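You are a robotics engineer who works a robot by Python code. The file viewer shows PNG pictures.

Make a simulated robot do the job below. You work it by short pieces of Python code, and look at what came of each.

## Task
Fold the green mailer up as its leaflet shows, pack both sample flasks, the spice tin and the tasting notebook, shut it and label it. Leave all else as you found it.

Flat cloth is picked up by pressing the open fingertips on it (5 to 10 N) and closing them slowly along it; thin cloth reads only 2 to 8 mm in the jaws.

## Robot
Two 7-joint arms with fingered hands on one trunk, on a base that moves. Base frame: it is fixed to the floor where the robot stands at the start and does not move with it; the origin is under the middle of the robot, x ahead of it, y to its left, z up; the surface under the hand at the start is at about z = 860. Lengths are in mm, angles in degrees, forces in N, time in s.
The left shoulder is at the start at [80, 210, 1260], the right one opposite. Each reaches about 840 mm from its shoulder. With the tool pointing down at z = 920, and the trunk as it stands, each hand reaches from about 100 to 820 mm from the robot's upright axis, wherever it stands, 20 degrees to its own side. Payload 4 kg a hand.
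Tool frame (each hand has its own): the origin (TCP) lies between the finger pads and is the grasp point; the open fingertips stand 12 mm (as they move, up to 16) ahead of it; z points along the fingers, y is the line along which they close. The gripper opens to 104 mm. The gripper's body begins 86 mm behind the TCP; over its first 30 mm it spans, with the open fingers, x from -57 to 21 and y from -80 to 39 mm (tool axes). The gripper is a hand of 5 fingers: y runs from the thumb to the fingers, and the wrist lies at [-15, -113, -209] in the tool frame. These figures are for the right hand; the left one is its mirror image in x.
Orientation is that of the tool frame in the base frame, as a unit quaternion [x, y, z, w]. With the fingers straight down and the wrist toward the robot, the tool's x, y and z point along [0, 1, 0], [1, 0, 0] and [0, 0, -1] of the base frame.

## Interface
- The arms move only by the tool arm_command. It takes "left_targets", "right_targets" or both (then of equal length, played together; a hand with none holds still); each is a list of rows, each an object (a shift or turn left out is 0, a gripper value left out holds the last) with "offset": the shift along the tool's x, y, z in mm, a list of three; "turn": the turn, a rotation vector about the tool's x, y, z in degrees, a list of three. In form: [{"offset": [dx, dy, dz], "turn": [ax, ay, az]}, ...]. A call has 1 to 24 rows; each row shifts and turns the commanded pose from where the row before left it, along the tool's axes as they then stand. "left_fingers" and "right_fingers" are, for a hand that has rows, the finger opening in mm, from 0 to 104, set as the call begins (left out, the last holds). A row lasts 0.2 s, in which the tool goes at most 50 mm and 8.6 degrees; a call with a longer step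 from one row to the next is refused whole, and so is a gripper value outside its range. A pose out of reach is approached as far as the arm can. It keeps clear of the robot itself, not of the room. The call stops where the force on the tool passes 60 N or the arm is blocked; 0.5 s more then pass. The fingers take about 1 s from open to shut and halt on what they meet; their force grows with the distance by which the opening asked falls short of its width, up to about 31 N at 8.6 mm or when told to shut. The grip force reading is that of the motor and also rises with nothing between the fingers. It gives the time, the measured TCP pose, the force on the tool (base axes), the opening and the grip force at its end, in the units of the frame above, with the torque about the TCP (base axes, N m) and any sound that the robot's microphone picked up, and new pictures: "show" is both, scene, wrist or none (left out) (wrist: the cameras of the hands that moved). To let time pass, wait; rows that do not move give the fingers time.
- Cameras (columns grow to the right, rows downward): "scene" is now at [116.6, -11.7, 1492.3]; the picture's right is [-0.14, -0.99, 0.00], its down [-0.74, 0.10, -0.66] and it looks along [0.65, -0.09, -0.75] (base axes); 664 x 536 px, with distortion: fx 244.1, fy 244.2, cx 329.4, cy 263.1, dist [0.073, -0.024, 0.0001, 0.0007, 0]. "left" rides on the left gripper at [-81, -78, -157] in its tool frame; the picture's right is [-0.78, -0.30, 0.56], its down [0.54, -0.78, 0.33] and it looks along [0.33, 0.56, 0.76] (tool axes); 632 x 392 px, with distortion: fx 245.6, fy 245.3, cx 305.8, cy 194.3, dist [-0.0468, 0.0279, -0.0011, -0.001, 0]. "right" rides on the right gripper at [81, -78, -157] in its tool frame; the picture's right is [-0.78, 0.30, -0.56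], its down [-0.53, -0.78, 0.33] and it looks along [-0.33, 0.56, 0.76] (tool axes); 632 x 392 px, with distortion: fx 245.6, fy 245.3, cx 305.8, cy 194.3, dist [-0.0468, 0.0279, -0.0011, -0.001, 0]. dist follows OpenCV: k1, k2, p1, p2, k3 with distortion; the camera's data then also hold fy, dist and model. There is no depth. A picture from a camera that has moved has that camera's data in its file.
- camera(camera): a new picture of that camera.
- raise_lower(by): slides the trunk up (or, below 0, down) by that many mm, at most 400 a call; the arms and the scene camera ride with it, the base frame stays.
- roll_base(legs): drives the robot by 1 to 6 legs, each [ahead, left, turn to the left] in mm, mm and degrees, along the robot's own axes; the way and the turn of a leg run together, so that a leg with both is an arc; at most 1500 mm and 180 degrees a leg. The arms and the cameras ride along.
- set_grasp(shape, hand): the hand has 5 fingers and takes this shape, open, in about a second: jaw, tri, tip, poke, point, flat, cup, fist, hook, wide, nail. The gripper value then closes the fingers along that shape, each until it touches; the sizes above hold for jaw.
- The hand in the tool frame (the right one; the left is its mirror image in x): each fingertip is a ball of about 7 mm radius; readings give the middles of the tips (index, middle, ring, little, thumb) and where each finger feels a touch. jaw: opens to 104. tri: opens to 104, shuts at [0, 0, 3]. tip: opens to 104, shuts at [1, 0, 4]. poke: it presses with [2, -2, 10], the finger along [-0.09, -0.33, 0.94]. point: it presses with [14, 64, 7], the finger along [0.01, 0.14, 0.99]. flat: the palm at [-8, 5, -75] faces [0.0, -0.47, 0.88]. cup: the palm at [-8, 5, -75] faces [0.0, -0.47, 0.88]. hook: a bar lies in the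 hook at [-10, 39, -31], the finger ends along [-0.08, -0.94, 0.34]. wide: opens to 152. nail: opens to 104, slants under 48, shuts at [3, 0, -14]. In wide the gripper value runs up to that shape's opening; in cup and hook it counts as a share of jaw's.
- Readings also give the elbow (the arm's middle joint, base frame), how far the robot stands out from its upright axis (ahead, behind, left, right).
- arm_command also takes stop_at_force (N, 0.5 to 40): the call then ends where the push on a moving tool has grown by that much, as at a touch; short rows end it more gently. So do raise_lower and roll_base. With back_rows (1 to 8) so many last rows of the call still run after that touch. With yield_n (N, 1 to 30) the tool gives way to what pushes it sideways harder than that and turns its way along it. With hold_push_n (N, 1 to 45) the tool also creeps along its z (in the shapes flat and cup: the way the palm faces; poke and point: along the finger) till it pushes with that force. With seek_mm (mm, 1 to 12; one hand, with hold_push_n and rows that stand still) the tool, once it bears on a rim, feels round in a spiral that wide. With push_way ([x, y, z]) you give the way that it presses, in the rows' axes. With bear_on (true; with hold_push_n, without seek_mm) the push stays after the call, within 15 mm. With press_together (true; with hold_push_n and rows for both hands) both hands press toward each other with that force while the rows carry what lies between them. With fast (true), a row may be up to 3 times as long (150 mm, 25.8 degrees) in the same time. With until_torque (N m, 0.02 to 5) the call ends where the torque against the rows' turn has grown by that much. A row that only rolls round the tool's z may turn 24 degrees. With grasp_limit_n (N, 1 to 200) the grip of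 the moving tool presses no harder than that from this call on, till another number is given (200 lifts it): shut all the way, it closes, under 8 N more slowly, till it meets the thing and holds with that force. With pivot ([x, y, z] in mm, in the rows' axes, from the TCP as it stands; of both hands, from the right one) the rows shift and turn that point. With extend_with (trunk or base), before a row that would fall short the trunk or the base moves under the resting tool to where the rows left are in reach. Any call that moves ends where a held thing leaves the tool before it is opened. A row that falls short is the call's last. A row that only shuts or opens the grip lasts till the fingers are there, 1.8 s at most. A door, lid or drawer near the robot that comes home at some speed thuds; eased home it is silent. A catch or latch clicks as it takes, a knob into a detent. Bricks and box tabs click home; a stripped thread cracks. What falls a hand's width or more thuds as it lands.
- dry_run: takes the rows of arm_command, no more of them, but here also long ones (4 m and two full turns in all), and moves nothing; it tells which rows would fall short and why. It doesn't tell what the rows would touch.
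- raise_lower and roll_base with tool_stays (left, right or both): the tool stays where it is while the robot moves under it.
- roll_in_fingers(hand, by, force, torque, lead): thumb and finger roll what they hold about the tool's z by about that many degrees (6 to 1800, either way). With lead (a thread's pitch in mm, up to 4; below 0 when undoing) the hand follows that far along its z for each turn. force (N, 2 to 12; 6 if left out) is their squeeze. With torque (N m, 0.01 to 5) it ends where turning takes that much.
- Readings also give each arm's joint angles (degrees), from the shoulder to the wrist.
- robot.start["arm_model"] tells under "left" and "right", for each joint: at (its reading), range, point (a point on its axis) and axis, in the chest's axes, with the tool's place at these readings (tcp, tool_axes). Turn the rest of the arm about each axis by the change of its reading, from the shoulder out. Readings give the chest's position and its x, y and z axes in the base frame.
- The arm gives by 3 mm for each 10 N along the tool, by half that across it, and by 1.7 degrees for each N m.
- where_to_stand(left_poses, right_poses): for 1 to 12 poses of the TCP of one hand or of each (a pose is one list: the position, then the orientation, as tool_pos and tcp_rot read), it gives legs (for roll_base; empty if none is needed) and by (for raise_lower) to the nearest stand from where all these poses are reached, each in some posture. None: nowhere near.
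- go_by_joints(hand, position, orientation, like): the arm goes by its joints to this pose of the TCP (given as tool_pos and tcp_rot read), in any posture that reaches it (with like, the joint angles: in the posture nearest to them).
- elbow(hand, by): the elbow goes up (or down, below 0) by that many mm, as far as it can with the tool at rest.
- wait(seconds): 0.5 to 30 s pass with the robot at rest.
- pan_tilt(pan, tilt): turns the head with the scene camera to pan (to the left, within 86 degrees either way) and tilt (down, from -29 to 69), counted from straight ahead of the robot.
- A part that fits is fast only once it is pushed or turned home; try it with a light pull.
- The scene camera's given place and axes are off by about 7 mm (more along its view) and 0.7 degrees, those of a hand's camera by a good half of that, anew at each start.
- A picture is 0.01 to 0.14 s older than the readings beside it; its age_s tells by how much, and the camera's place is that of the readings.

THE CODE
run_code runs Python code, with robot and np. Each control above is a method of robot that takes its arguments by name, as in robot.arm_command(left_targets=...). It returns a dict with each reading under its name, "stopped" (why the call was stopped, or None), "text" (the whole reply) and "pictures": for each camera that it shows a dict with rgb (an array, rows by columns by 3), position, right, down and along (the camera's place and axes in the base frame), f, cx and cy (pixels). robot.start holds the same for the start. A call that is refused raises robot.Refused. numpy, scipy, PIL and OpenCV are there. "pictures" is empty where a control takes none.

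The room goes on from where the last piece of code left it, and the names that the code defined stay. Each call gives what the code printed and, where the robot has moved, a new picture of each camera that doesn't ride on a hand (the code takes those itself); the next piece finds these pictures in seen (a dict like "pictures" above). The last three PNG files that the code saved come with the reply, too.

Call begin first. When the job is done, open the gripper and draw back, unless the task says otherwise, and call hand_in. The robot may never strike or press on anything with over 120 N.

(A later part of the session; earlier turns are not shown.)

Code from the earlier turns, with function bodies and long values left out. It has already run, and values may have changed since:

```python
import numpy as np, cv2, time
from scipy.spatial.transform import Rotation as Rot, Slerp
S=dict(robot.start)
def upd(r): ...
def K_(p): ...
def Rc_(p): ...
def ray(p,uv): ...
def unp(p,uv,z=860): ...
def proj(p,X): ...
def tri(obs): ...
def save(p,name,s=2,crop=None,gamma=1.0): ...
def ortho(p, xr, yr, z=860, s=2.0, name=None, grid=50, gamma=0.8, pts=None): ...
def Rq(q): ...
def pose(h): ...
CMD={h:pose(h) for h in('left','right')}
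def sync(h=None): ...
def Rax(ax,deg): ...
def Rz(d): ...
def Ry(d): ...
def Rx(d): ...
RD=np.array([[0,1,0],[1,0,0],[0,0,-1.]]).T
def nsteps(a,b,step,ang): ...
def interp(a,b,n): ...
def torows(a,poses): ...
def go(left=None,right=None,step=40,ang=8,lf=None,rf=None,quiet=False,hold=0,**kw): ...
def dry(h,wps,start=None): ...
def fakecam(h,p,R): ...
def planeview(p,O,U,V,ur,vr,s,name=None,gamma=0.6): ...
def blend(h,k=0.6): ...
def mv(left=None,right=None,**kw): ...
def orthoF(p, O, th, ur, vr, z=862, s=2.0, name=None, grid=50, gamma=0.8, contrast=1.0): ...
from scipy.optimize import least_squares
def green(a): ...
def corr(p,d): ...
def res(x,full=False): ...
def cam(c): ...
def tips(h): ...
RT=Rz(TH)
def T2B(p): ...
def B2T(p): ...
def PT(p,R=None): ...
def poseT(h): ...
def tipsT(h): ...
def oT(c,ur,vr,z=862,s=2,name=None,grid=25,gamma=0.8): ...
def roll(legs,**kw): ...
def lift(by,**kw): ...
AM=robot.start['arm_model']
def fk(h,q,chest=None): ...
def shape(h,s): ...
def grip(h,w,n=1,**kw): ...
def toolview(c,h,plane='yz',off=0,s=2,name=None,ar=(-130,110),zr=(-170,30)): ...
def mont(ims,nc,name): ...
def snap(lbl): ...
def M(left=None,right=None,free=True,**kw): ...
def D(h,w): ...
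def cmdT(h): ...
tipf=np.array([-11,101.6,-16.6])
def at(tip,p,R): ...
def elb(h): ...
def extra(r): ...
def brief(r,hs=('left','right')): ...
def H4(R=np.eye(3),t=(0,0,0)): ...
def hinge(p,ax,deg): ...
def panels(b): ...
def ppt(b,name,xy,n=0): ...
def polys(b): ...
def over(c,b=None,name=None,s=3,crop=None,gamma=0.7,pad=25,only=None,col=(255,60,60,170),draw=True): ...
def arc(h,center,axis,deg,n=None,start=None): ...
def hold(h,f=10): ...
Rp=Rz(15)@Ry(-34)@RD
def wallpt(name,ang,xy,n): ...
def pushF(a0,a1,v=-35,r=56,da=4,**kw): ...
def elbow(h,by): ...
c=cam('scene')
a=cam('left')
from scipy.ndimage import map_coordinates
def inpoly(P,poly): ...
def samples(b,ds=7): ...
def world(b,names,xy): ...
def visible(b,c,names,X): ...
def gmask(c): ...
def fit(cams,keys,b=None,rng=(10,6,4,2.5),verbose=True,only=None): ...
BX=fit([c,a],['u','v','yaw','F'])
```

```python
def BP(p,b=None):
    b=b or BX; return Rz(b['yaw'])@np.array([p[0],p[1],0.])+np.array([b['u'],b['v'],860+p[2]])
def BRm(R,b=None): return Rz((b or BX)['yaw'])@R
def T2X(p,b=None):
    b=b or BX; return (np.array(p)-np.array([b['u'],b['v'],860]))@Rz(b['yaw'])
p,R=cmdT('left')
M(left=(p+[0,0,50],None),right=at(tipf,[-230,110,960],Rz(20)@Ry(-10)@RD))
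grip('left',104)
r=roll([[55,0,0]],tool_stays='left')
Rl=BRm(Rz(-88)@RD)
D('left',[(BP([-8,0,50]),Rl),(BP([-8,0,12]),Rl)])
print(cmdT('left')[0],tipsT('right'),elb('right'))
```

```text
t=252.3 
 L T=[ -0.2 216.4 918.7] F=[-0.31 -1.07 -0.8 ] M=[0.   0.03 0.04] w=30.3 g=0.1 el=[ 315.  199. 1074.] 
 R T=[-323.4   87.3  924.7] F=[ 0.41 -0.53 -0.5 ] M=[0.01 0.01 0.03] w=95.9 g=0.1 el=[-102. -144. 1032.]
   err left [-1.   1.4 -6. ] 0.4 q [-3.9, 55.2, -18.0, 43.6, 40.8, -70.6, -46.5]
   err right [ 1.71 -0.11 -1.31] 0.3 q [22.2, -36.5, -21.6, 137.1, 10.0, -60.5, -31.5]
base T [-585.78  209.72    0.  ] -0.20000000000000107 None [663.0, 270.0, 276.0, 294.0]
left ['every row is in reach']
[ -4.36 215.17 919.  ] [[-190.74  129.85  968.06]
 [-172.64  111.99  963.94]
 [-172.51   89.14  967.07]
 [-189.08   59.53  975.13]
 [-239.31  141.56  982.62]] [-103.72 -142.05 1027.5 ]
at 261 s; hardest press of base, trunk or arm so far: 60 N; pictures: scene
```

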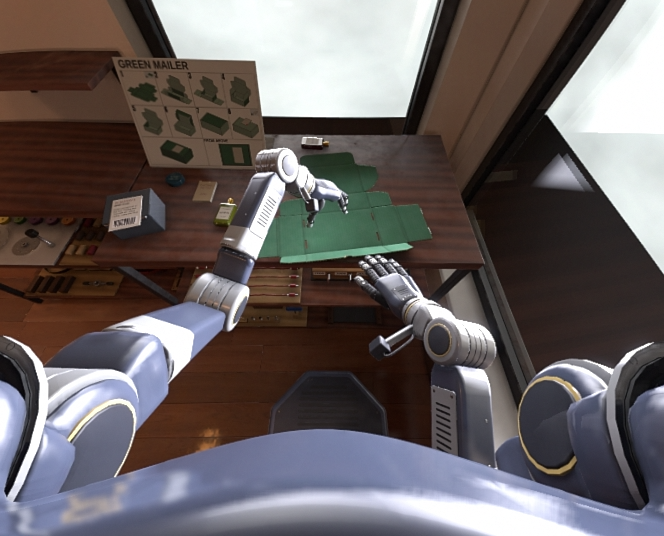

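```python
def toRob(X):
    x,y,hd=S['robot x, y, heading']; return (np.array(X)-[x,y,0])@Rz(hd)
def ik(h,pT,RTool,ey=300,q0=None,w=0.02,chest=None):
    p,R=PT(pT,RTool); rg=np.array(AM[h]['range']); sg=1 if h=='left' else -1
    def f(q):
        a,B,pts=fk(h,q,chest); e=toRob(pts[3])
        lim=np.maximum(0,np.maximum(rg[:,0]+8-q,q-rg[:,1]+8))
        return np.r_[a-p,np.degrees(Rot.from_matrix(B@R.T).as_rotvec())*4,(sg*e[1]-ey)*w,max(0,e[2]-S['chest position'][2]+100)*w*2,lim*0.15]
    best=None
    starts=[q0] if q0 is not None else [S[h+'_joint angles'],[20,20,-30,100,10,-80,0],[20,10,-40,90,60,-60,-60],[-20,-20,0,100,40,40,-40]]
    for s0 in starts:
        s=least_squares(f,np.clip(np.array(s0,float),rg[:,0]+1,rg[:,1]-1),bounds=(rg[:,0],rg[:,1]),max_nfev=60)
        if best is None or s.cost<best.cost-0.01: best=s
    a,B,pts=fk(h,best.x,chest)
    return best.x,np.linalg.norm(a-p),toRob(pts[3]),toRob(pts[5])
def GJ(h,pT,R,ey=300,q=None):
    if q is None: q,e,el,wr=ik(h,pT,R,ey); print('ik',np.round(q),round(e,1),np.round(el))
    p,RB=PT(pT,R)
    r=upd(robot.go_by_joints(hand=h,position=[float(x) for x in p],orientation=[float(x) for x in Rot.from_matrix(RB).as_quat()],like=[float(x) for x in q])); extra(r); CMD[h]=(p,RB); blend(h); brief(r,[h]); print(S[h+'_joint angles']); return r
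for yaw,pit in((20,-10),(35,-10),(45,-10),(35,-20),(45,-25)):
    Rp=BRm(Rz(yaw)@Ry(pit)@RD)
    for tp in([-150,-10,40],[-55,-10,55]):
        q,e,el,wr=ik('right',*at(tipf,BP(tp),Rp),ey=320); print(yaw,pit,np.round(q),round(e,1),np.round(el),np.round(wr))
```

```text
20 -10 [-45. -29.  23. 122.  13. -48.  -2.] 0.0 [ -47. -320. 1008.] [ 218. -185. 1052.]
20 -10 [-96. -20.  72. 110.  18. -56.   2.] 0.0 [  65. -320.  981.] [ 312. -172. 1067.]
35 -10 [-53. -27.  43. 117.  43. -56. -34.] 0.0 [ -28. -320. 1000.] [ 256. -237. 1052.]
35 -10 [ 76.  21. -89. 104.  43. -61. -28.] 0.0 [  79. -320.  981.] [ 350. -224. 1067.]
45 -10 [-64. -24.  60. 111.  55. -65. -49.] 0.0 [  -1. -320.  991.] [ 288. -265. 1052.]
45 -10 [ 65.  23. -73.  97.  54. -67. -44.] 0.0 [ 102. -320.  983.] [ 382. -252. 1067.]
35 -20 [-45. -31.  36. 111.  59. -41. -52.] 0.0 [ -54. -320. 1011.] [ 239. -252. 1007.]
35 -20 [-87. -21.  75. 100.  54. -46. -42.] 0.0 [  47. -320.  982.] [ 333. -239. 1022.]
45 -25 [-53. -27.  49. 101.  79. -51. -75.] 0.0 [ -29. -320. 1000.] [ 270. -290.  984.]
45 -25 [ 82.  21. -90.  90.  75. -52. -66.] 0.0 [  67. -320.  981.] [ 364. -277.  999.]
at 261 s; hardest press of base, trunk or arm so far: 60 N; pictures: none, as the robot has not moved
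```

```python
Rp=BRm(Rz(35)@Ry(-10)@RD)
st=at(tipf,BP([-200,-50,110]),Rp)
q,e,el,wr=ik('right',*st,ey=370,q0=[85,30,-90,115,40,-70,-30]); print(np.round(q),e,el,wr)
GJ('right',*st,q=q)
M(left=[(BP([-8,0,50]),Rl),(BP([-8,0,22]),Rl)])
r=M(left=(BP([-8,0,8]),Rl),step=2,stop_at_force=3)
hold('left',18); print(T2X(tipsT('left')))
M(right=[at(tipf,BP([-185,-15,45]),Rp),at(tipf,BP([-150,-10,32]),Rp)],step=20); print(T2X(tipsT('right')))
```

```text
[ 106.   65. -126.  131.   56.  -37.  -12.] 0.04024374345718783 [ -21.56 -471.28 1144.68] [ 212.14 -283.42 1122.4 ]
t=268.1 
 R T=[-276.4   36.9  936.6] F=[ 0.09 -1.   -0.8 ] M=[-0.01 -0.01  0.02] w=95.9 g=0.1 el=[ -15. -478. 1157.]
[105.4, 67.6, -127.0, 132.2, 55.8, -34.2, -9.9]
t=269.8 
 L T=[-11.6 171.  882.1] F=[-0.77 -0.76 -0.5 ] M=[-0.01  0.02  0.07] w=96.0 g=0.0 el=[ 290.  192. 1052.]
   err left [ 2.48 -0.18  0.1 ] 0.3 q [-6.7, 49.9, -20.2, 46.1, 47.5, -75.4, -61.8]
  >> left_touch: [-, [9.9, 61.8, 11.7], -, -, -]
t=272.0 STOP:stopped in row 6 (left hand): the force on the tool changed by as much as was asked; the commanded pose now li 
 L T=[-13.5 168.3 875.5] F=[0.49 1.21 1.3 ] M=[-0.1  -0.04  0.01] w=96.1 g=0.1 el=[ 290.  192. 1050.]
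   err left [0. 0. 0.] 0.0 q [-7.1, 49.5, -20.1, 45.4, 47.5, -74.3, -62.3]
  >> left_still pressing with: 18 | left_touch: [-, [8.7, 60.6, 12.4], -, -, [0.1, -59.6, 8.2]]
t=274.0 
 L T=[-11.8 167.9 873.3] F=[-1.67  2.85 13.01] M=[-0.73 -0.22 -0.09] w=97.2 g=0.1 el=[ 287.  187. 1049.]
[[ -9.86 -60.03  11.64]
 [  5.77 -60.91  11.98]
 [ 22.56 -61.44  15.62]
 [ 38.61 -58.    35.04]
 [ -8.4   56.68   9.69]]
  >> left_still pressing with: 18 | left_touch: [-, [7.7, 62.0, 10.8], -, -, [-2.3, -63.1, 7.7]]
t=276.8 
 R T=[-231.7   83.9  859.7] F=[0.04 0.31 0.5 ] M=[-0.02  0.01  0.  ] w=95.9 g=0.1 el=[  62. -463. 1094.]
   err right [0.49 0.24 1.69] 0.3 q [89.4, 54.1, -130.9, 116.4, 33.5, -30.7, 7.4]
[[-168.43    4.4    41.55]
 [-146.37   -8.26   37.41]
 [-140.47  -30.36   40.41]
 [-149.01  -63.24   48.22]
 [-218.41    3.33   55.97]]
at 277 s; hardest press of base, trunk or arm so far: 60 N; pictures: scene
```

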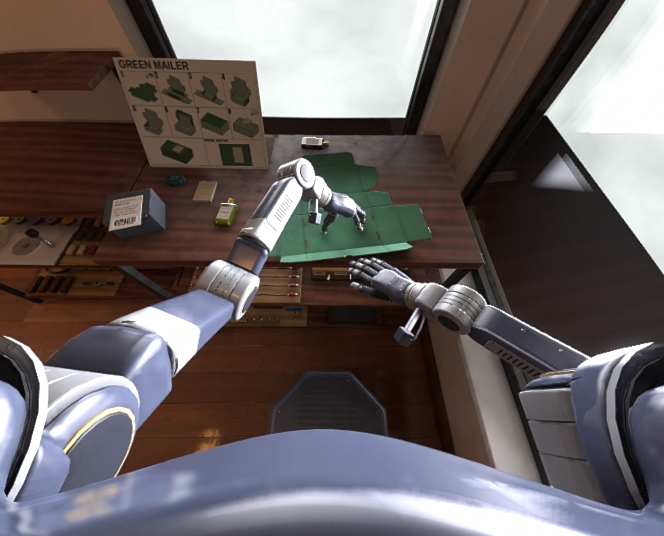

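```python
print(S['stands out']); elbow('right',-55); print(S['stands out'])
tipr=np.array([-32.8,90.4,-16.7])
def pushF(a0,a1,v=-14,r=54,da=4,**kw):
    n=max(1,int(np.ceil(abs(a1-a0)/da)))
    return M(right=[at(tipr,wallpt('F',a,(-76.5-r,v),-9),Rp) for a in np.linspace(a0,a1,n+1)[1:]],free=False,**kw)
for a0,a1 in((30,60),(60,90),(90,112)):
    r=pushF(a0,a1,hold=4); print('   L',np.array(S['left_wrist_force'])@RT,poseT('left')[0])
    if r['stopped']: break
BX['F']=110
c=cam('scene');a=cam('left'); BX=fit([c,a],['u','v','yaw','F']); over(c,name='a.png',s=5);  over(a,name='b.png',s=2)
```

```text
[642.0, 270.0, 282.0, 537.0]
  >> left_still pressing with: 18 | left_touch: [-, [8.4, 61.3, 11.5], -, -, [-3.4, -63.2, 7.8]]
elbow right [   3. -405. 1040.] [105.7, 40.2, -130.8, 116.4, 42.0, -42.0, -17.2]
[643.0, 270.0, 282.0, 477.0]
  >> left_still pressing with: 18 | left_touch: [-, [7.9, 61.9, 11.2], -, -, [-4.1, -63.1, 8.0]] | right_touch: [-, -, [-37.3, 103.8, -25.9], -, -]
t=283.7 
 R T=[-200.5  108.3  868.4] F=[-2.54 -0.46 -2.43] M=[-0.08  0.19  0.03] w=95.9 g=0.0 el=[  63. -415. 1035.]
   err right [-0.6  -0.   -3.02] 0.5 q [88.2, 39.7, -120.2, 113.5, 37.4, -44.1, -5.0]
   L [-4.53  3.53 18.3 ] [-12.06 166.63 873.3 ]
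  >> left_still pressing with: 18 | left_touch: [-, [7.8, 62.1, 11.2], -, -, [-4.2, -62.9, 7.9]] | right_touch: [-, -, [-36.6, 106.2, -25.4], -, -]
t=287.1 
 R T=[-174.9  114.4  882.2] F=[-3.64 -0.76 -1.27] M=[-0.03  0.    0.06] w=95.9 g=0.0 el=[  89. -404. 1029.]
   err right [-0.07  2.56 -0.96] 0.2 q [80.2, 38.6, -110.9, 111.1, 40.1, -47.3, -5.7]
   L [-2.36  2.81 18.8 ] [-11.61 166.4  873.1 ]
  >> left_still pressing with: 18 | left_touch: [-, [7.6, 62.0, 11.7], -, -, [-4.0, -63.0, 7.8]] | right_touch: [-, -, [-36.5, 104.1, -24.4], -, -]
t=290.1 
 R T=[-153.8  115.   882.6] F=[-3.51 -0.12 -0.12] M=[ 0.01 -0.17  0.16] w=95.9 g=0.0 el=[ 105. -399. 1030.]
   err right [-0.03  0.28  0.  ] 0.5 q [74.4, 38.5, -105.4, 107.5, 41.9, -47.4, -6.6]
   L [-2.68  1.84 18.1 ] [-11.79 166.27 873.1 ]
fit {'u': -5.2, 'v': 173.6, 'yaw': 7.9, 'F': 109.1} med 0.33 n 635
at 292 s; hardest press of base, trunk or arm so far: 60 N; pictures: scene, a.png, b.png
```

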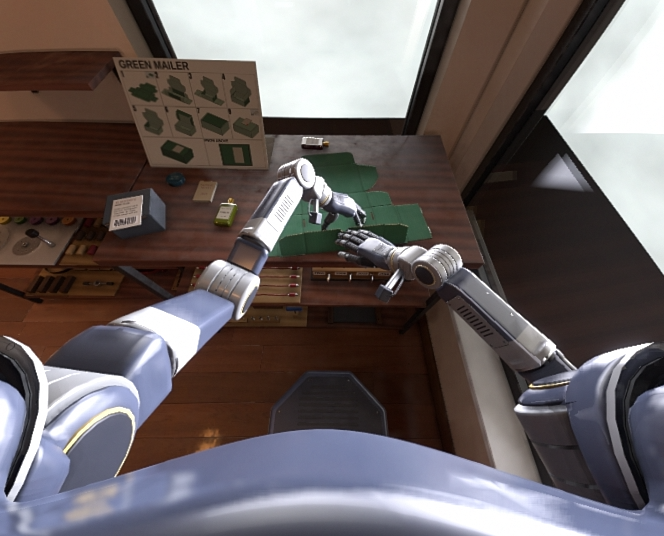

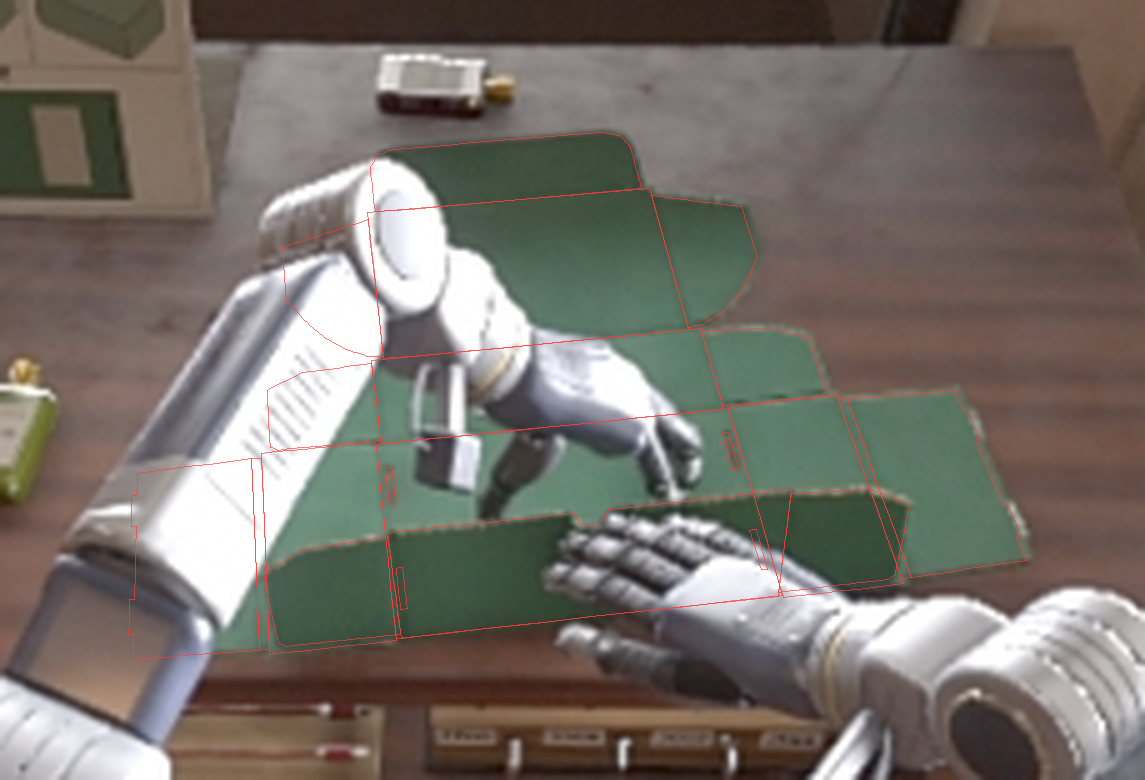

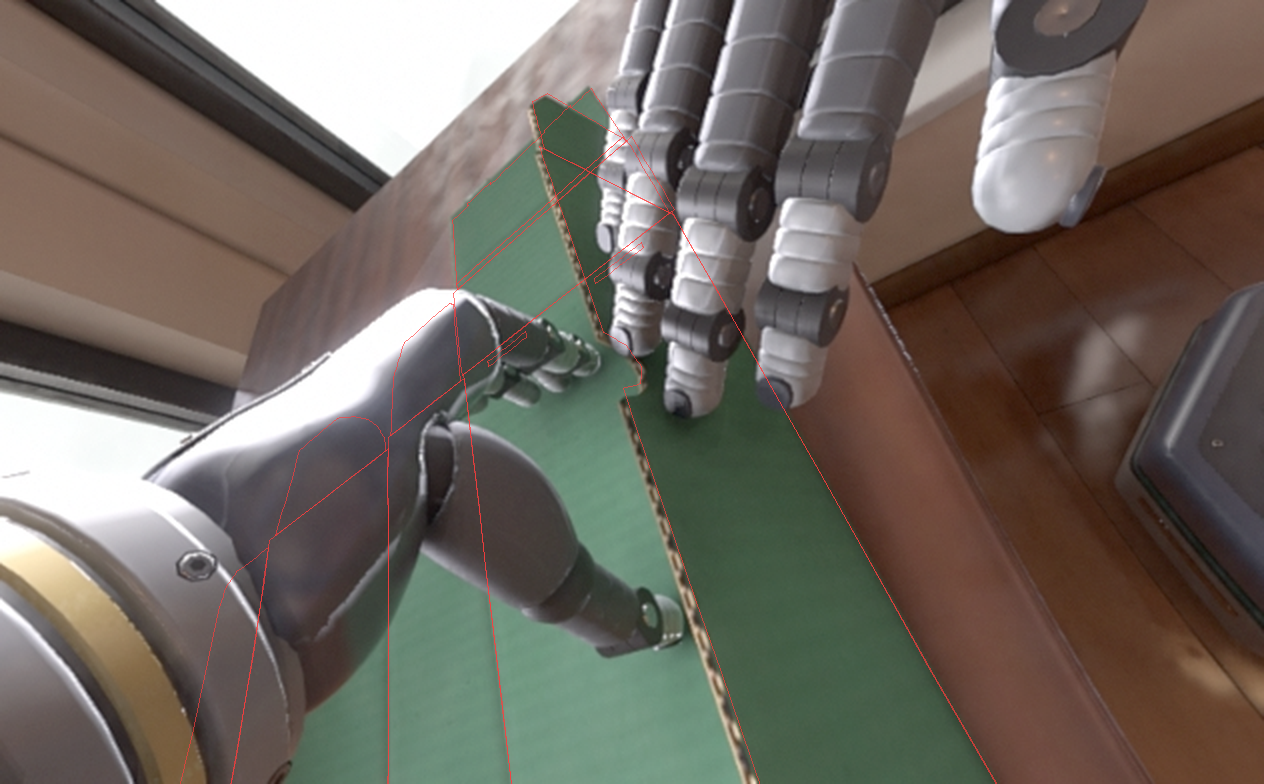

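```python
pushF(112,65,da=8)
BX['F']=85
c=cam('scene');a=cam('left'); BX=fit([c,a],['u','v','yaw','F']); 
upd(robot.wait(seconds=10))
c=cam('scene');a=cam('left'); BX=fit([c,a],['u','v','yaw','F']); 
over(c,name='a.png',s=5);  over(a,name='b.png',s=2)
```

```text
>> left_still pressing with: 18 | left_touch: [-, [7.9, 62.1, 11.2], -, -, [-3.1, -62.6, 7.7]] | right_touch: [-, -, [-36.3, 107.9, -26.3], -, -]
t=295.6 
 R T=[-193.9  111.8  878.7] F=[-1.13  2.23  7.  ] M=[ 0.13 -0.72  0.35] w=95.9 g=0.1 el=[  68. -411. 1034.]
   err right [1.55 1.07 4.41] 1.5 q [86.8, 39.6, -118.6, 113.9, 37.3, -43.8, -5.2]
fit {'u': -3.9, 'v': 172.7, 'yaw': 7.7, 'F': 83.3} med 0.42 n 663
fit {'u': -3.9, 'v': 172.9, 'yaw': 7.8, 'F': 83.4} med 0.42 n 663
at 310 s; hardest press of base, trunk or arm so far: 60 N; pictures: scene, a.png, b.png
```

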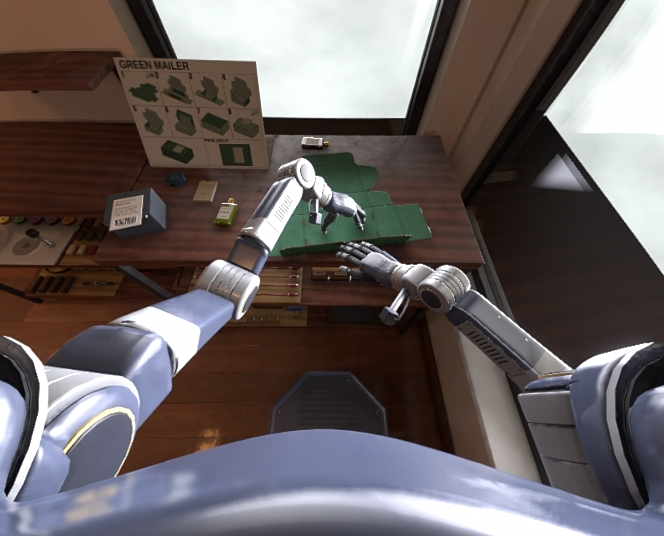

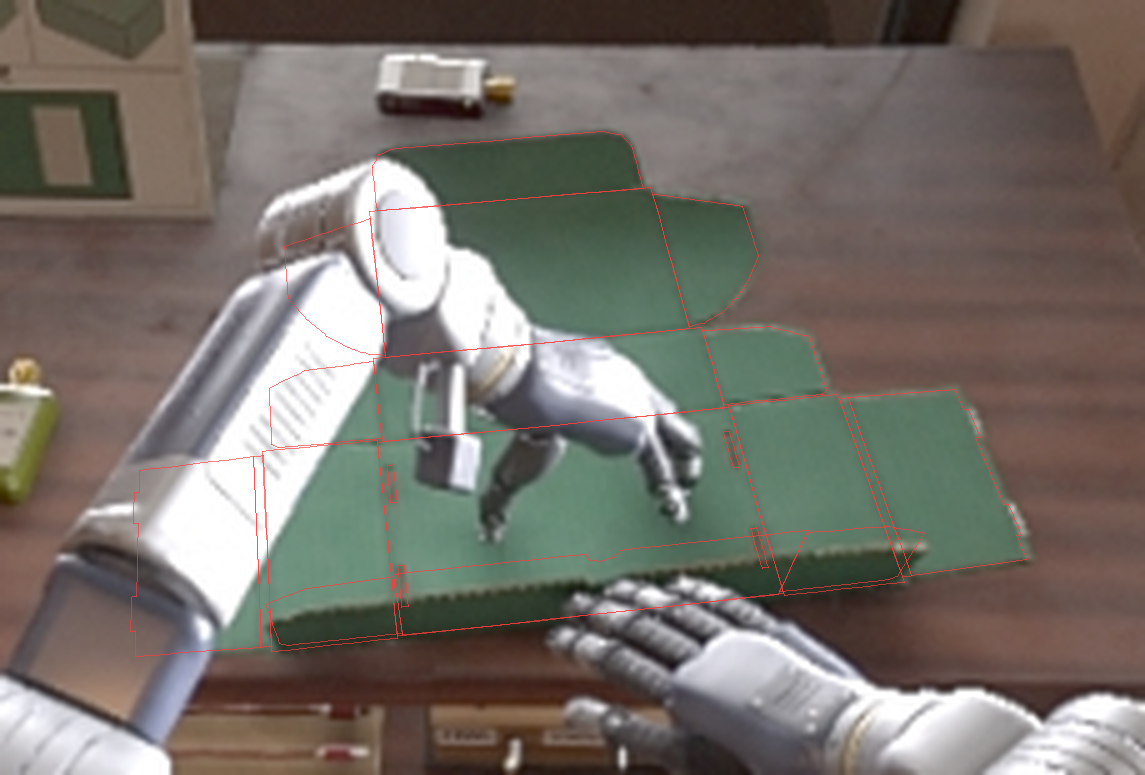

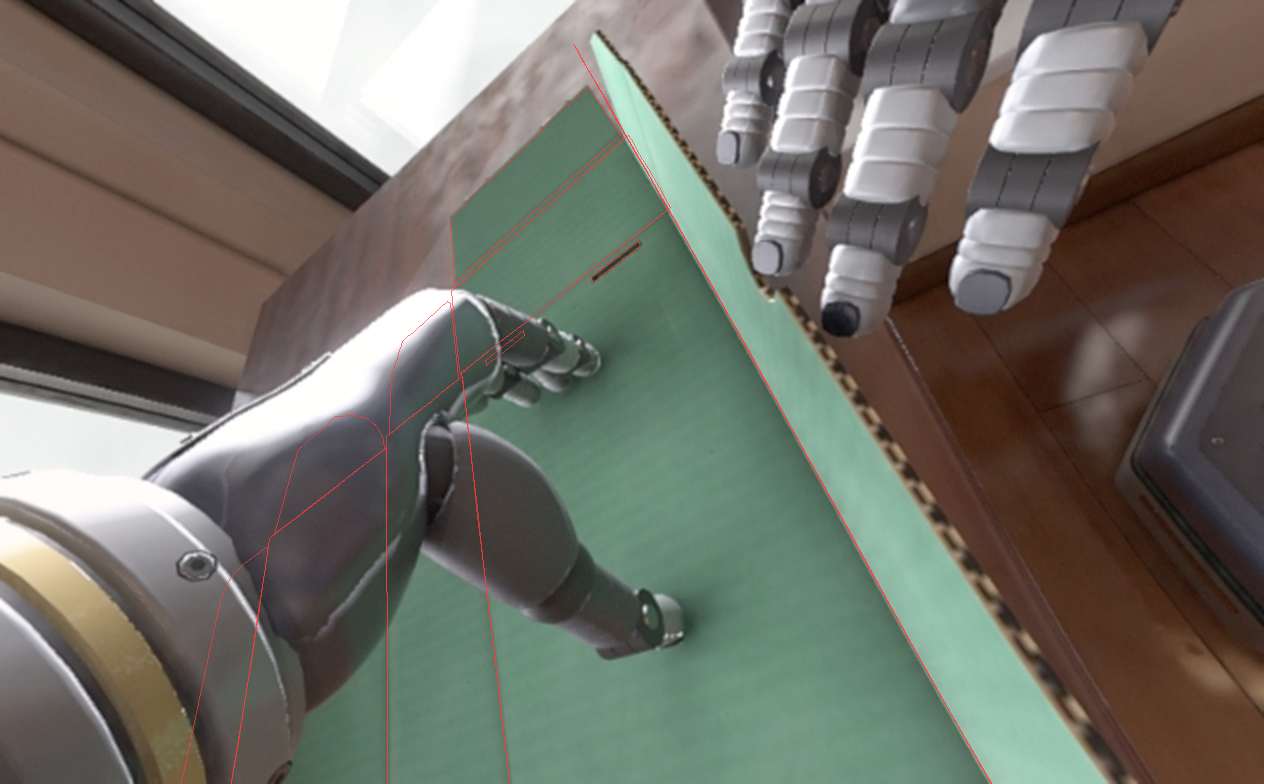

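```python
print(T2X(tipsT('right')))
p,R=cmdT('right')
M(right=(p+[-3,0,12],None),step=4,free=False,hold=3)
M(right=(p+[-30,-10,25],None),step=10,hold=2)
BX['F']=76
c=cam('scene');a=cam('left'); BX=fit([c,a],['u','v','yaw','F']); 
over(c,name='a.png',s=5);  over(a,name='b.png',s=2)
```

```text
[[-131.94   28.91   64.38]
 [-109.56   16.59   61.06]
 [-104.18   -6.57   64.  ]
 [-111.09  -38.82   71.6 ]
 [-182.41   27.07   76.91]]
  >> left_still pressing with: 18 | left_touch: [-, [7.2, 61.8, 11.9], -, -, [-5.2, -62.4, 8.4]] | right_touch: [-, -, [-37.6, 101.3, -20.1], -, -]
t=314.3 
 R T=[-198.1  113.5  885.8] F=[-1.25  4.65  2.99] M=[-0.11 -0.2   0.46] w=95.9 g=0.1 el=[  71. -411. 1033.]
   err right [ 0.7   2.92 -0.49] 0.8 q [85.9, 39.9, -117.3, 115.6, 37.5, -46.7, -4.2]
  >> left_still pressing with: 18 | left_touch: [-, [8.1, 61.2, 10.9], -, -, [-5.4, -62.9, 7.9]]
t=316.1 
 R T=[-226.1  100.5  897.2] F=[ 0.16  0.07 -0.19] M=[-0.03 -0.03 -0.04] w=95.9 g=0.1 el=[  49. -429. 1052.]
   err right [-0.82  0.18 -2.09] 0.3 q [92.6, 44.5, -123.5, 122.0, 36.1, -46.0, -0.5]
fit {'u': -4.4, 'v': 172.8, 'yaw': 7.8, 'F': 73.9} med 0.39 n 735
at 318 s; hardest press of base, trunk or arm so far: 60 N; pictures: scene, a.png, b.png
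```

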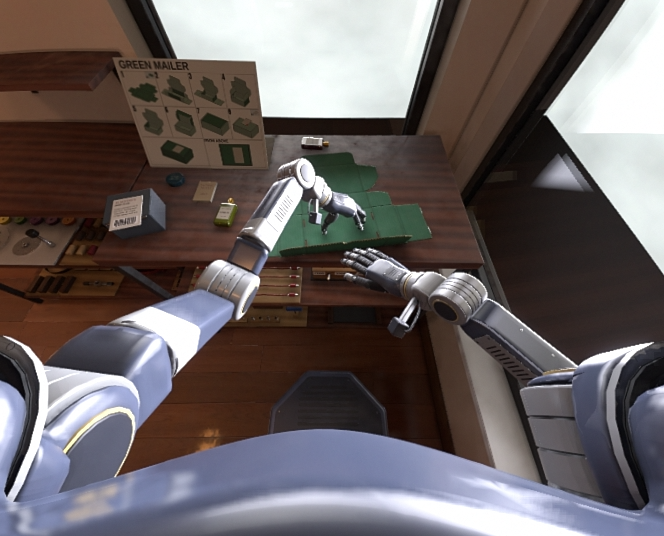

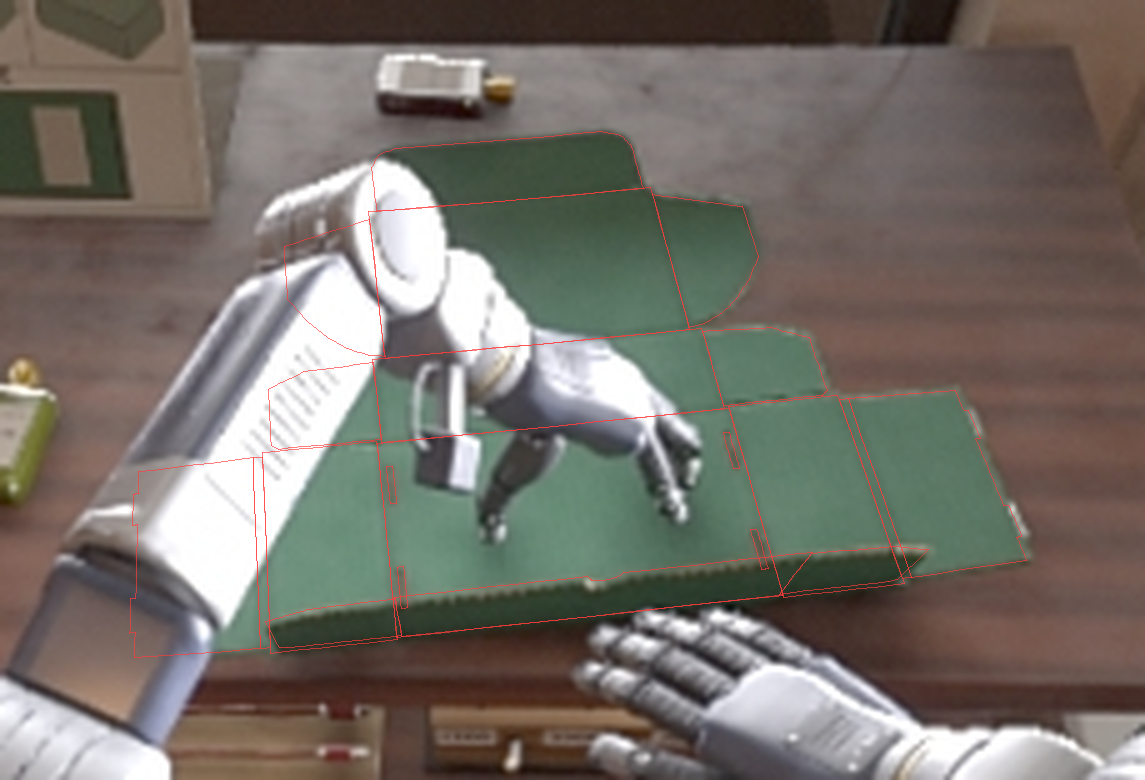

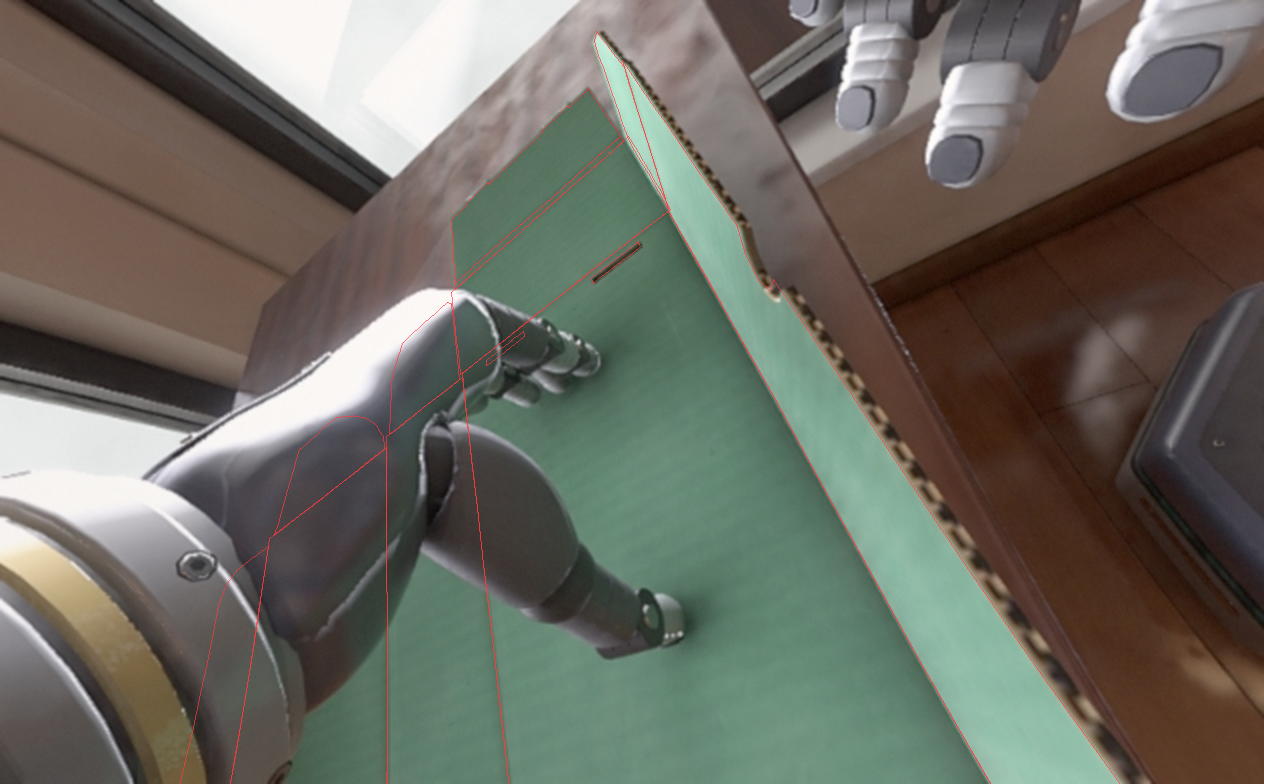

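```python
def seat(h,pT,R,f=18,up=22,**kw):
    pT=np.array(pT,float)
    M(**{h:([pT[0],pT[1],860+up],R)},quiet=True)
    r=M(**{h:([pT[0],pT[1],866],R)},step=2,stop_at_force=3,quiet=True)
    return hold(h,f)
p,R=cmdT('left'); M(left=(p+[0,0,12],None),quiet=True)
Rl=BRm(Rz(-88)@RD)
seat('left',BP([10,0,0]),Rl,16)
tipr=np.array(S['right_fingertips'][2]); print(tipr)
def pushF(a0,a1,v=-38,r=52,da=4,**kw):
    n=max(1,int(np.ceil(abs(a1-a0)/da)))
    return M(right=[at(tipr,wallpt('F',a,(-76.5-r,v),-9),Rp) for a in np.linspace(a0,a1,n+1)[1:]],free=False,**kw)
M(right=at(tipr,wallpt('F',55,(-76.5-52,-38),-9),Rp),step=15)
for a0,a1 in((55,100),(100,128)):
    r=pushF(a0,a1,hold=3); print(T2X(tipsT('right')))
    if r['stopped']: break
BX['F']=127
c=cam('scene');a=cam('left'); BX=fit([c,a],['u','v','yaw','F']); over(c,name='a.png',s=5);  over(a,name='b.png',s=2)
```

```text
>> left_touch: [-, [8.9, 61.8, 12.3], -, -, -]
  >> left_still pressing with: 16 | left_touch: [-, [8.1, 61.3, 11.8], -, -, -]
t=325.4 
 L T=[  6.1 174.7 874.3] F=[-1.23  2.58 11.88] M=[-0.89 -0.28 -0.06] w=97.9 g=0.1 el=[ 300.  186. 1061.]
[-33.   97.6 -24.2]
  >> left_still pressing with: 16 | left_touch: [-, [8.8, 60.5, 12.9], -, -, -]
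t=327.1 
 R T=[-204.3   84.   857.8] F=[-0.02 -0.41  0.3 ] M=[-0.04 -0.04 -0.01] w=95.9 g=0.1 el=[  58. -435. 1063.]
   err right [-2.08  2.99 -0.15] 0.3 q [89.9, 46.2, -123.2, 112.2, 42.0, -37.3, -6.2]
  >> left_still pressing with: 16 | left_touch: [-, [8.1, 63.1, 11.8], -, -, -] | right_touch: [-, -, [-36.3, 105.1, -22.9], -, -]
t=330.7 
 R T=[-165.4   83.6  874.1] F=[-2.4   0.09 -0.53] M=[ 0.   -0.01  0.08] w=95.9 g=0.1 el=[  97. -431. 1057.]
   err right [-1.2  -2.78  0.81] 0.3 q [79.6, 46.3, -112.0, 108.3, 46.7, -41.0, -6.3]
[[-104.51   -5.36   55.34]
 [ -82.47  -18.07   51.26]
 [ -77.97  -40.01   54.75]
 [ -84.45  -73.35   62.38]
 [-154.47   -6.3    69.86]]
  >> left_still pressing with: 16 | left_touch: [-, [8.1, 62.8, 10.6], -, -, [-0.4, -60.8, 9.1]] | right_touch: [-, -, [-36.8, 105.9, -24.7], -, -]
t=333.7 
 R T=[-140.3   88.6  866.8] F=[-3.45 -0.66  1.03] M=[ 0.03 -0.22  0.1 ] w=95.9 g=0.0 el=[ 119. -426. 1056.]
   err right [-0.33 -1.27 -0.24] 0.5 q [73.6, 45.8, -107.7, 103.1, 48.7, -39.7, -7.9]
[[ -79.67   -3.67   48.98]
 [ -57.53  -16.27   45.09]
 [ -51.07  -38.58   49.02]
 [ -59.4   -71.6    56.  ]
 [-129.78   -4.86   62.94]]
fit {'u': -5.5, 'v': 173.0, 'yaw': 7.9, 'F': 124.6} med 0.36 n 683
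at 335 s; hardest press of base, trunk or arm so far: 60 N; pictures: scene, a.png, b.png
```

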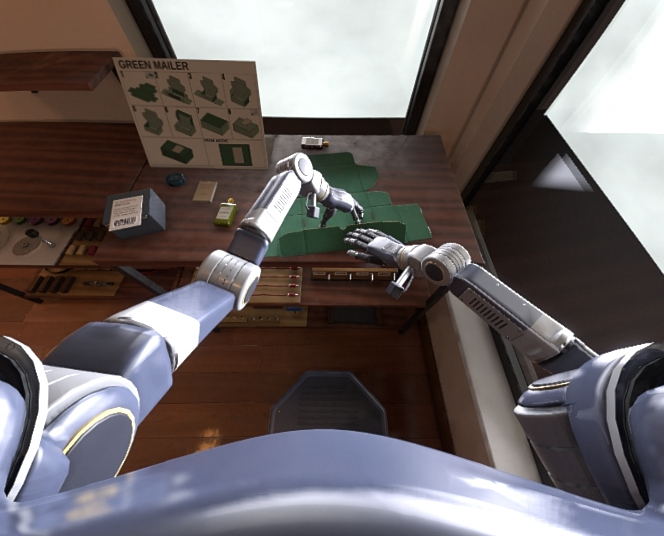

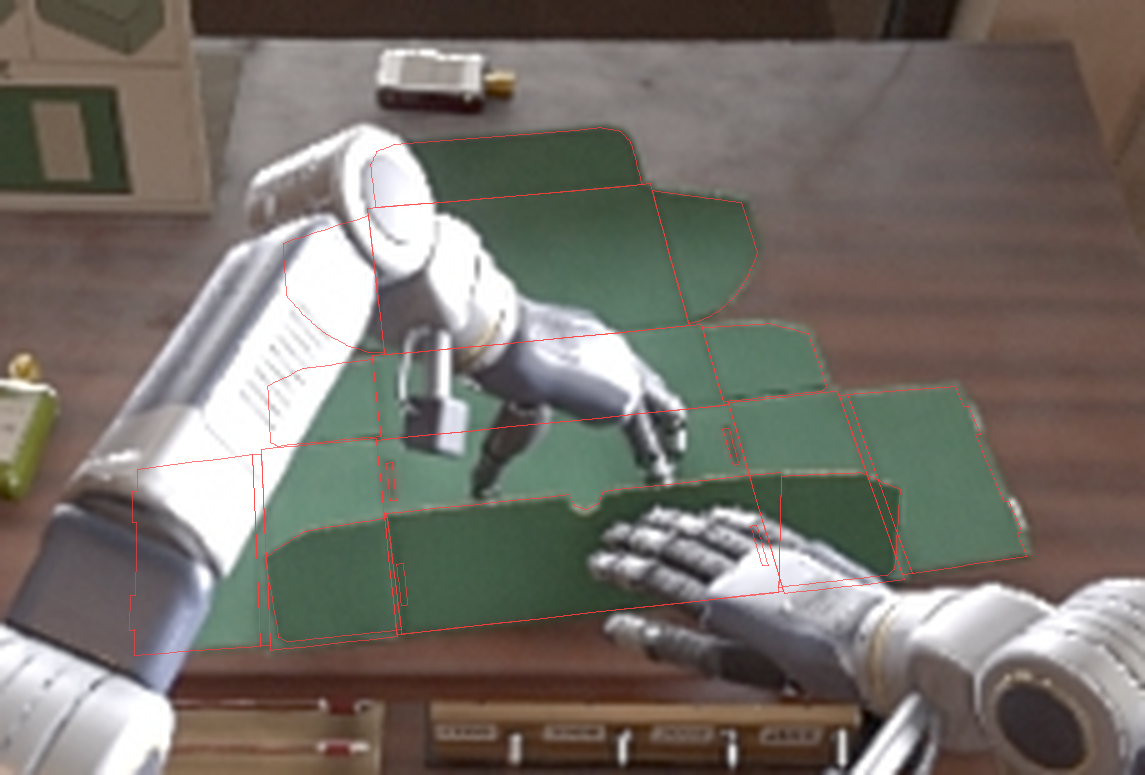

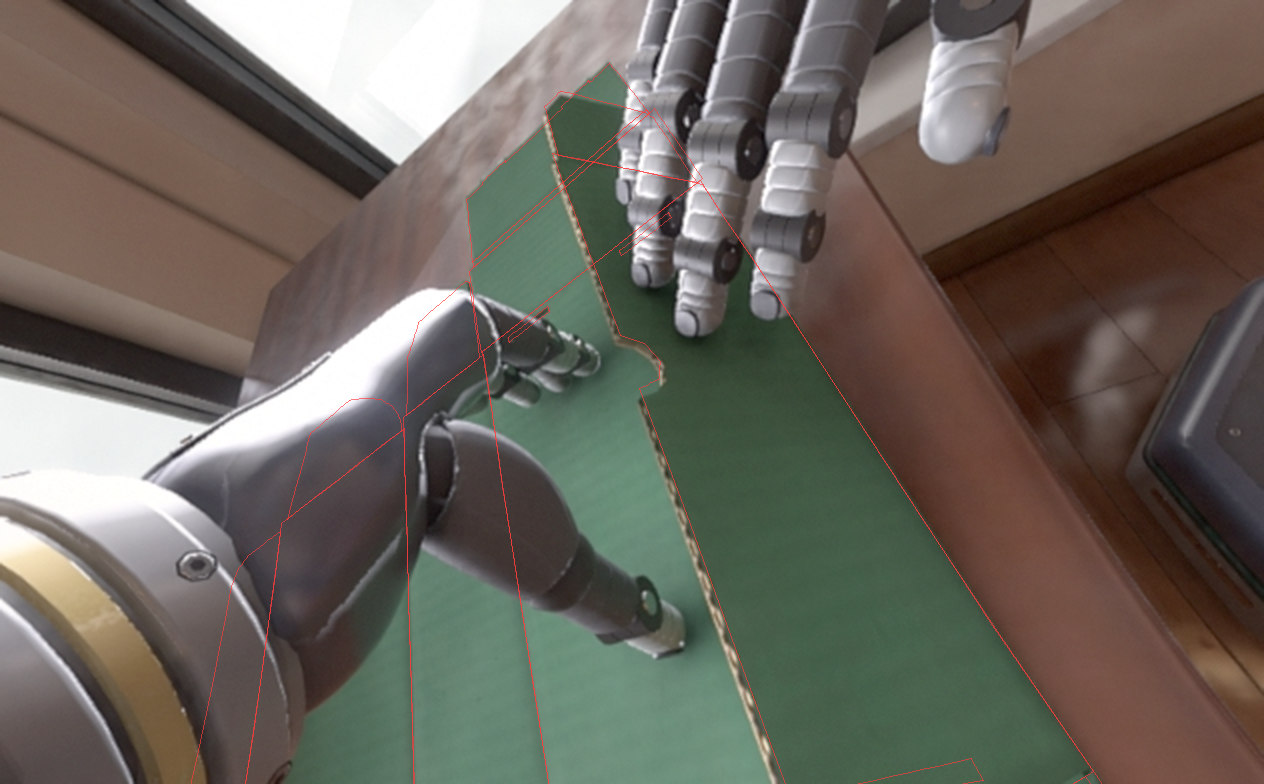

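```python
pushF(128,58,da=7,hold=2)
BX['F']=87
c=cam('scene');a=cam('left'); BX=fit([c,a],['u','v','yaw','F']); over(c,name='a.png',s=5)
```

```text
>> left_still pressing with: 16 | left_touch: [-, [7.6, 61.8, 10.6], -, -, [-2.5, -56.7, 9.6]]
t=337.2 
 R T=[-200.2   80.2  858.6] F=[-0.18 -0.04  0.2 ] M=[-0.   -0.03 -0.01] w=95.9 g=0.1 el=[  60. -434. 1063.]
   err right [ 0.3  -1.61 -1.25] 0.3 q [89.3, 46.7, -122.3, 111.9, 43.2, -37.1, -6.9]
fit {'u': -5.0, 'v': 172.8, 'yaw': 7.9, 'F': 90.4} med 0.34 n 771
at 339 s; hardest press of base, trunk or arm so far: 60 N; pictures: scene, a.png
```

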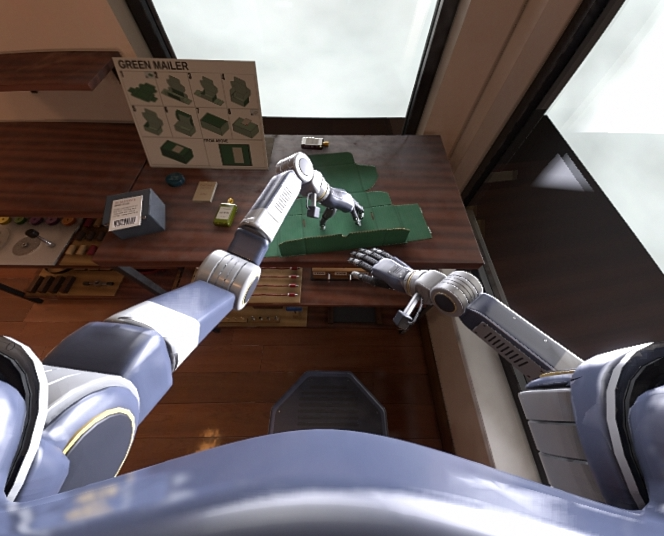

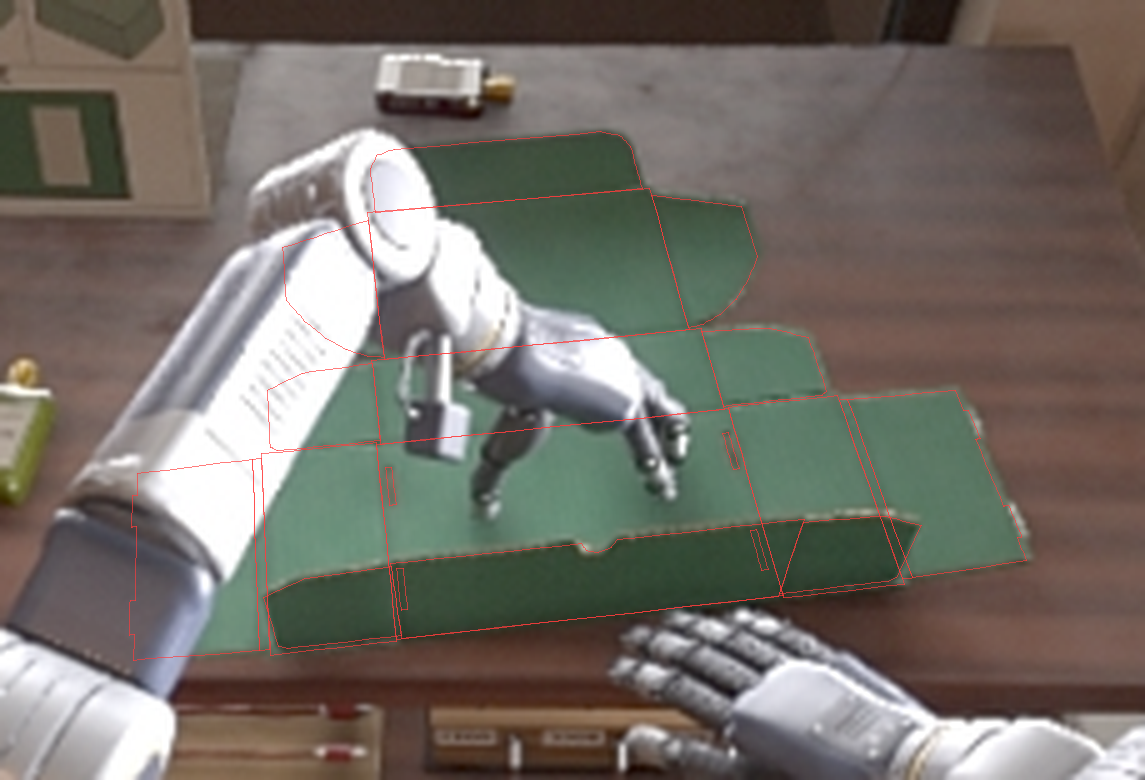

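```python
M(right=[([-240,20,930],Rz(30)@Ry(-10)@RD),([-130,-50,1010],Rz(10)@RD)])
p,R=cmdT('left'); M(left=(p+[0,0,95],None),lf=36)
Rg=BRm(RD)
M(left=(BP([-76.5,-5,108]),Rg))
M(left=(BP([-76.5,-5,48]),Rg),step=12,stop_at_force=4)
r=grip('left',0,n=3,grasp_limit_n=22); brief(r,['left']); print(T2X(tipsT('left')))
c=cam('scene');a=cam('left'); BX=fit([c,a],['u','v','yaw','F']); over(c,name='a.png',s=5); over(a,name='b.png',s=2)
```

```text
>> left_still pressing with: 16 | left_touch: [-, [8.4, 61.4, 11.2], -, -, [-0.5, -59.7, 8.7]]
t=343.0 
 R T=[-127.4  -53.1 1008.9] F=[-0.1  -0.53  0.1 ] M=[ 0.01 -0.01  0.03] w=95.9 g=0.0 el=[ 132. -497. 1182.]
   err right [ 1.98 -3.57 -1.1 ] 0.3 q [74.9, 75.0, -89.9, 114.8, 57.4, -64.3, 32.1]
t=344.1 
 L T=[  4.5 171.3 957.2] F=[0.28 0.15 0.2 ] M=[-0.03  0.01 -0.01] w=48.7 g=2.8 el=[ 315.  186. 1081.]
   err left [ -2.2  -3.  -12.1] 2.2 q [-6.9, 57.6, -19.1, 48.0, 46.9, -83.6, -56.5]
t=347.4 
 L T=[-80.4 156.3 962.9] F=[0.16 0.23 0.  ] M=[ 0.02 -0.02  0.02] w=36.8 g=0.1 el=[ 235.  147. 1011.]
   err left [-0.52 -0.98 -5.1 ] 0.7 q [-24.5, 38.0, -22.9, 84.4, -15.9, -97.1, 48.8]
t=350.7 
 L T=[-79.  158.3 907.3] F=[-0.47 -0.19  0.  ] M=[ 0.    0.   -0.01] w=36.8 g=0.1 el=[213. 160. 996.]
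   err left [ 1.28  0.72 -0.7 ] 0.3 q [-23.5, 32.4, -23.3, 80.6, -16.9, -87.9, 50.9]
  >> left_touch: [[-5.9, -1.0, 3.7], [10.0, -2.4, 2.8], [27.1, -2.9, 1.2], -, [-0.8, -3.5, 2.5]]
t=353.0 
 L T=[-78.9 158.1 907.3] F=[0.   0.04 0.1 ] M=[-0.01 -0.06 -0.06] w=0.0 g=21.6 el=[213. 160. 996.]
[[-72.59  -9.72  43.07]
 [-72.29   5.47  44.44]
 [-72.86  23.67  46.81]
 [-72.75  37.41  59.27]
 [-83.85  -3.86  46.12]]
fit {'u': -5.2, 'v': 176.5, 'yaw': 10.7, 'F': 87.0} med 0.33 n 944
at 353 s; hardest press of base, trunk or arm so far: 60 N; pictures: scene, a.png, b.png
```

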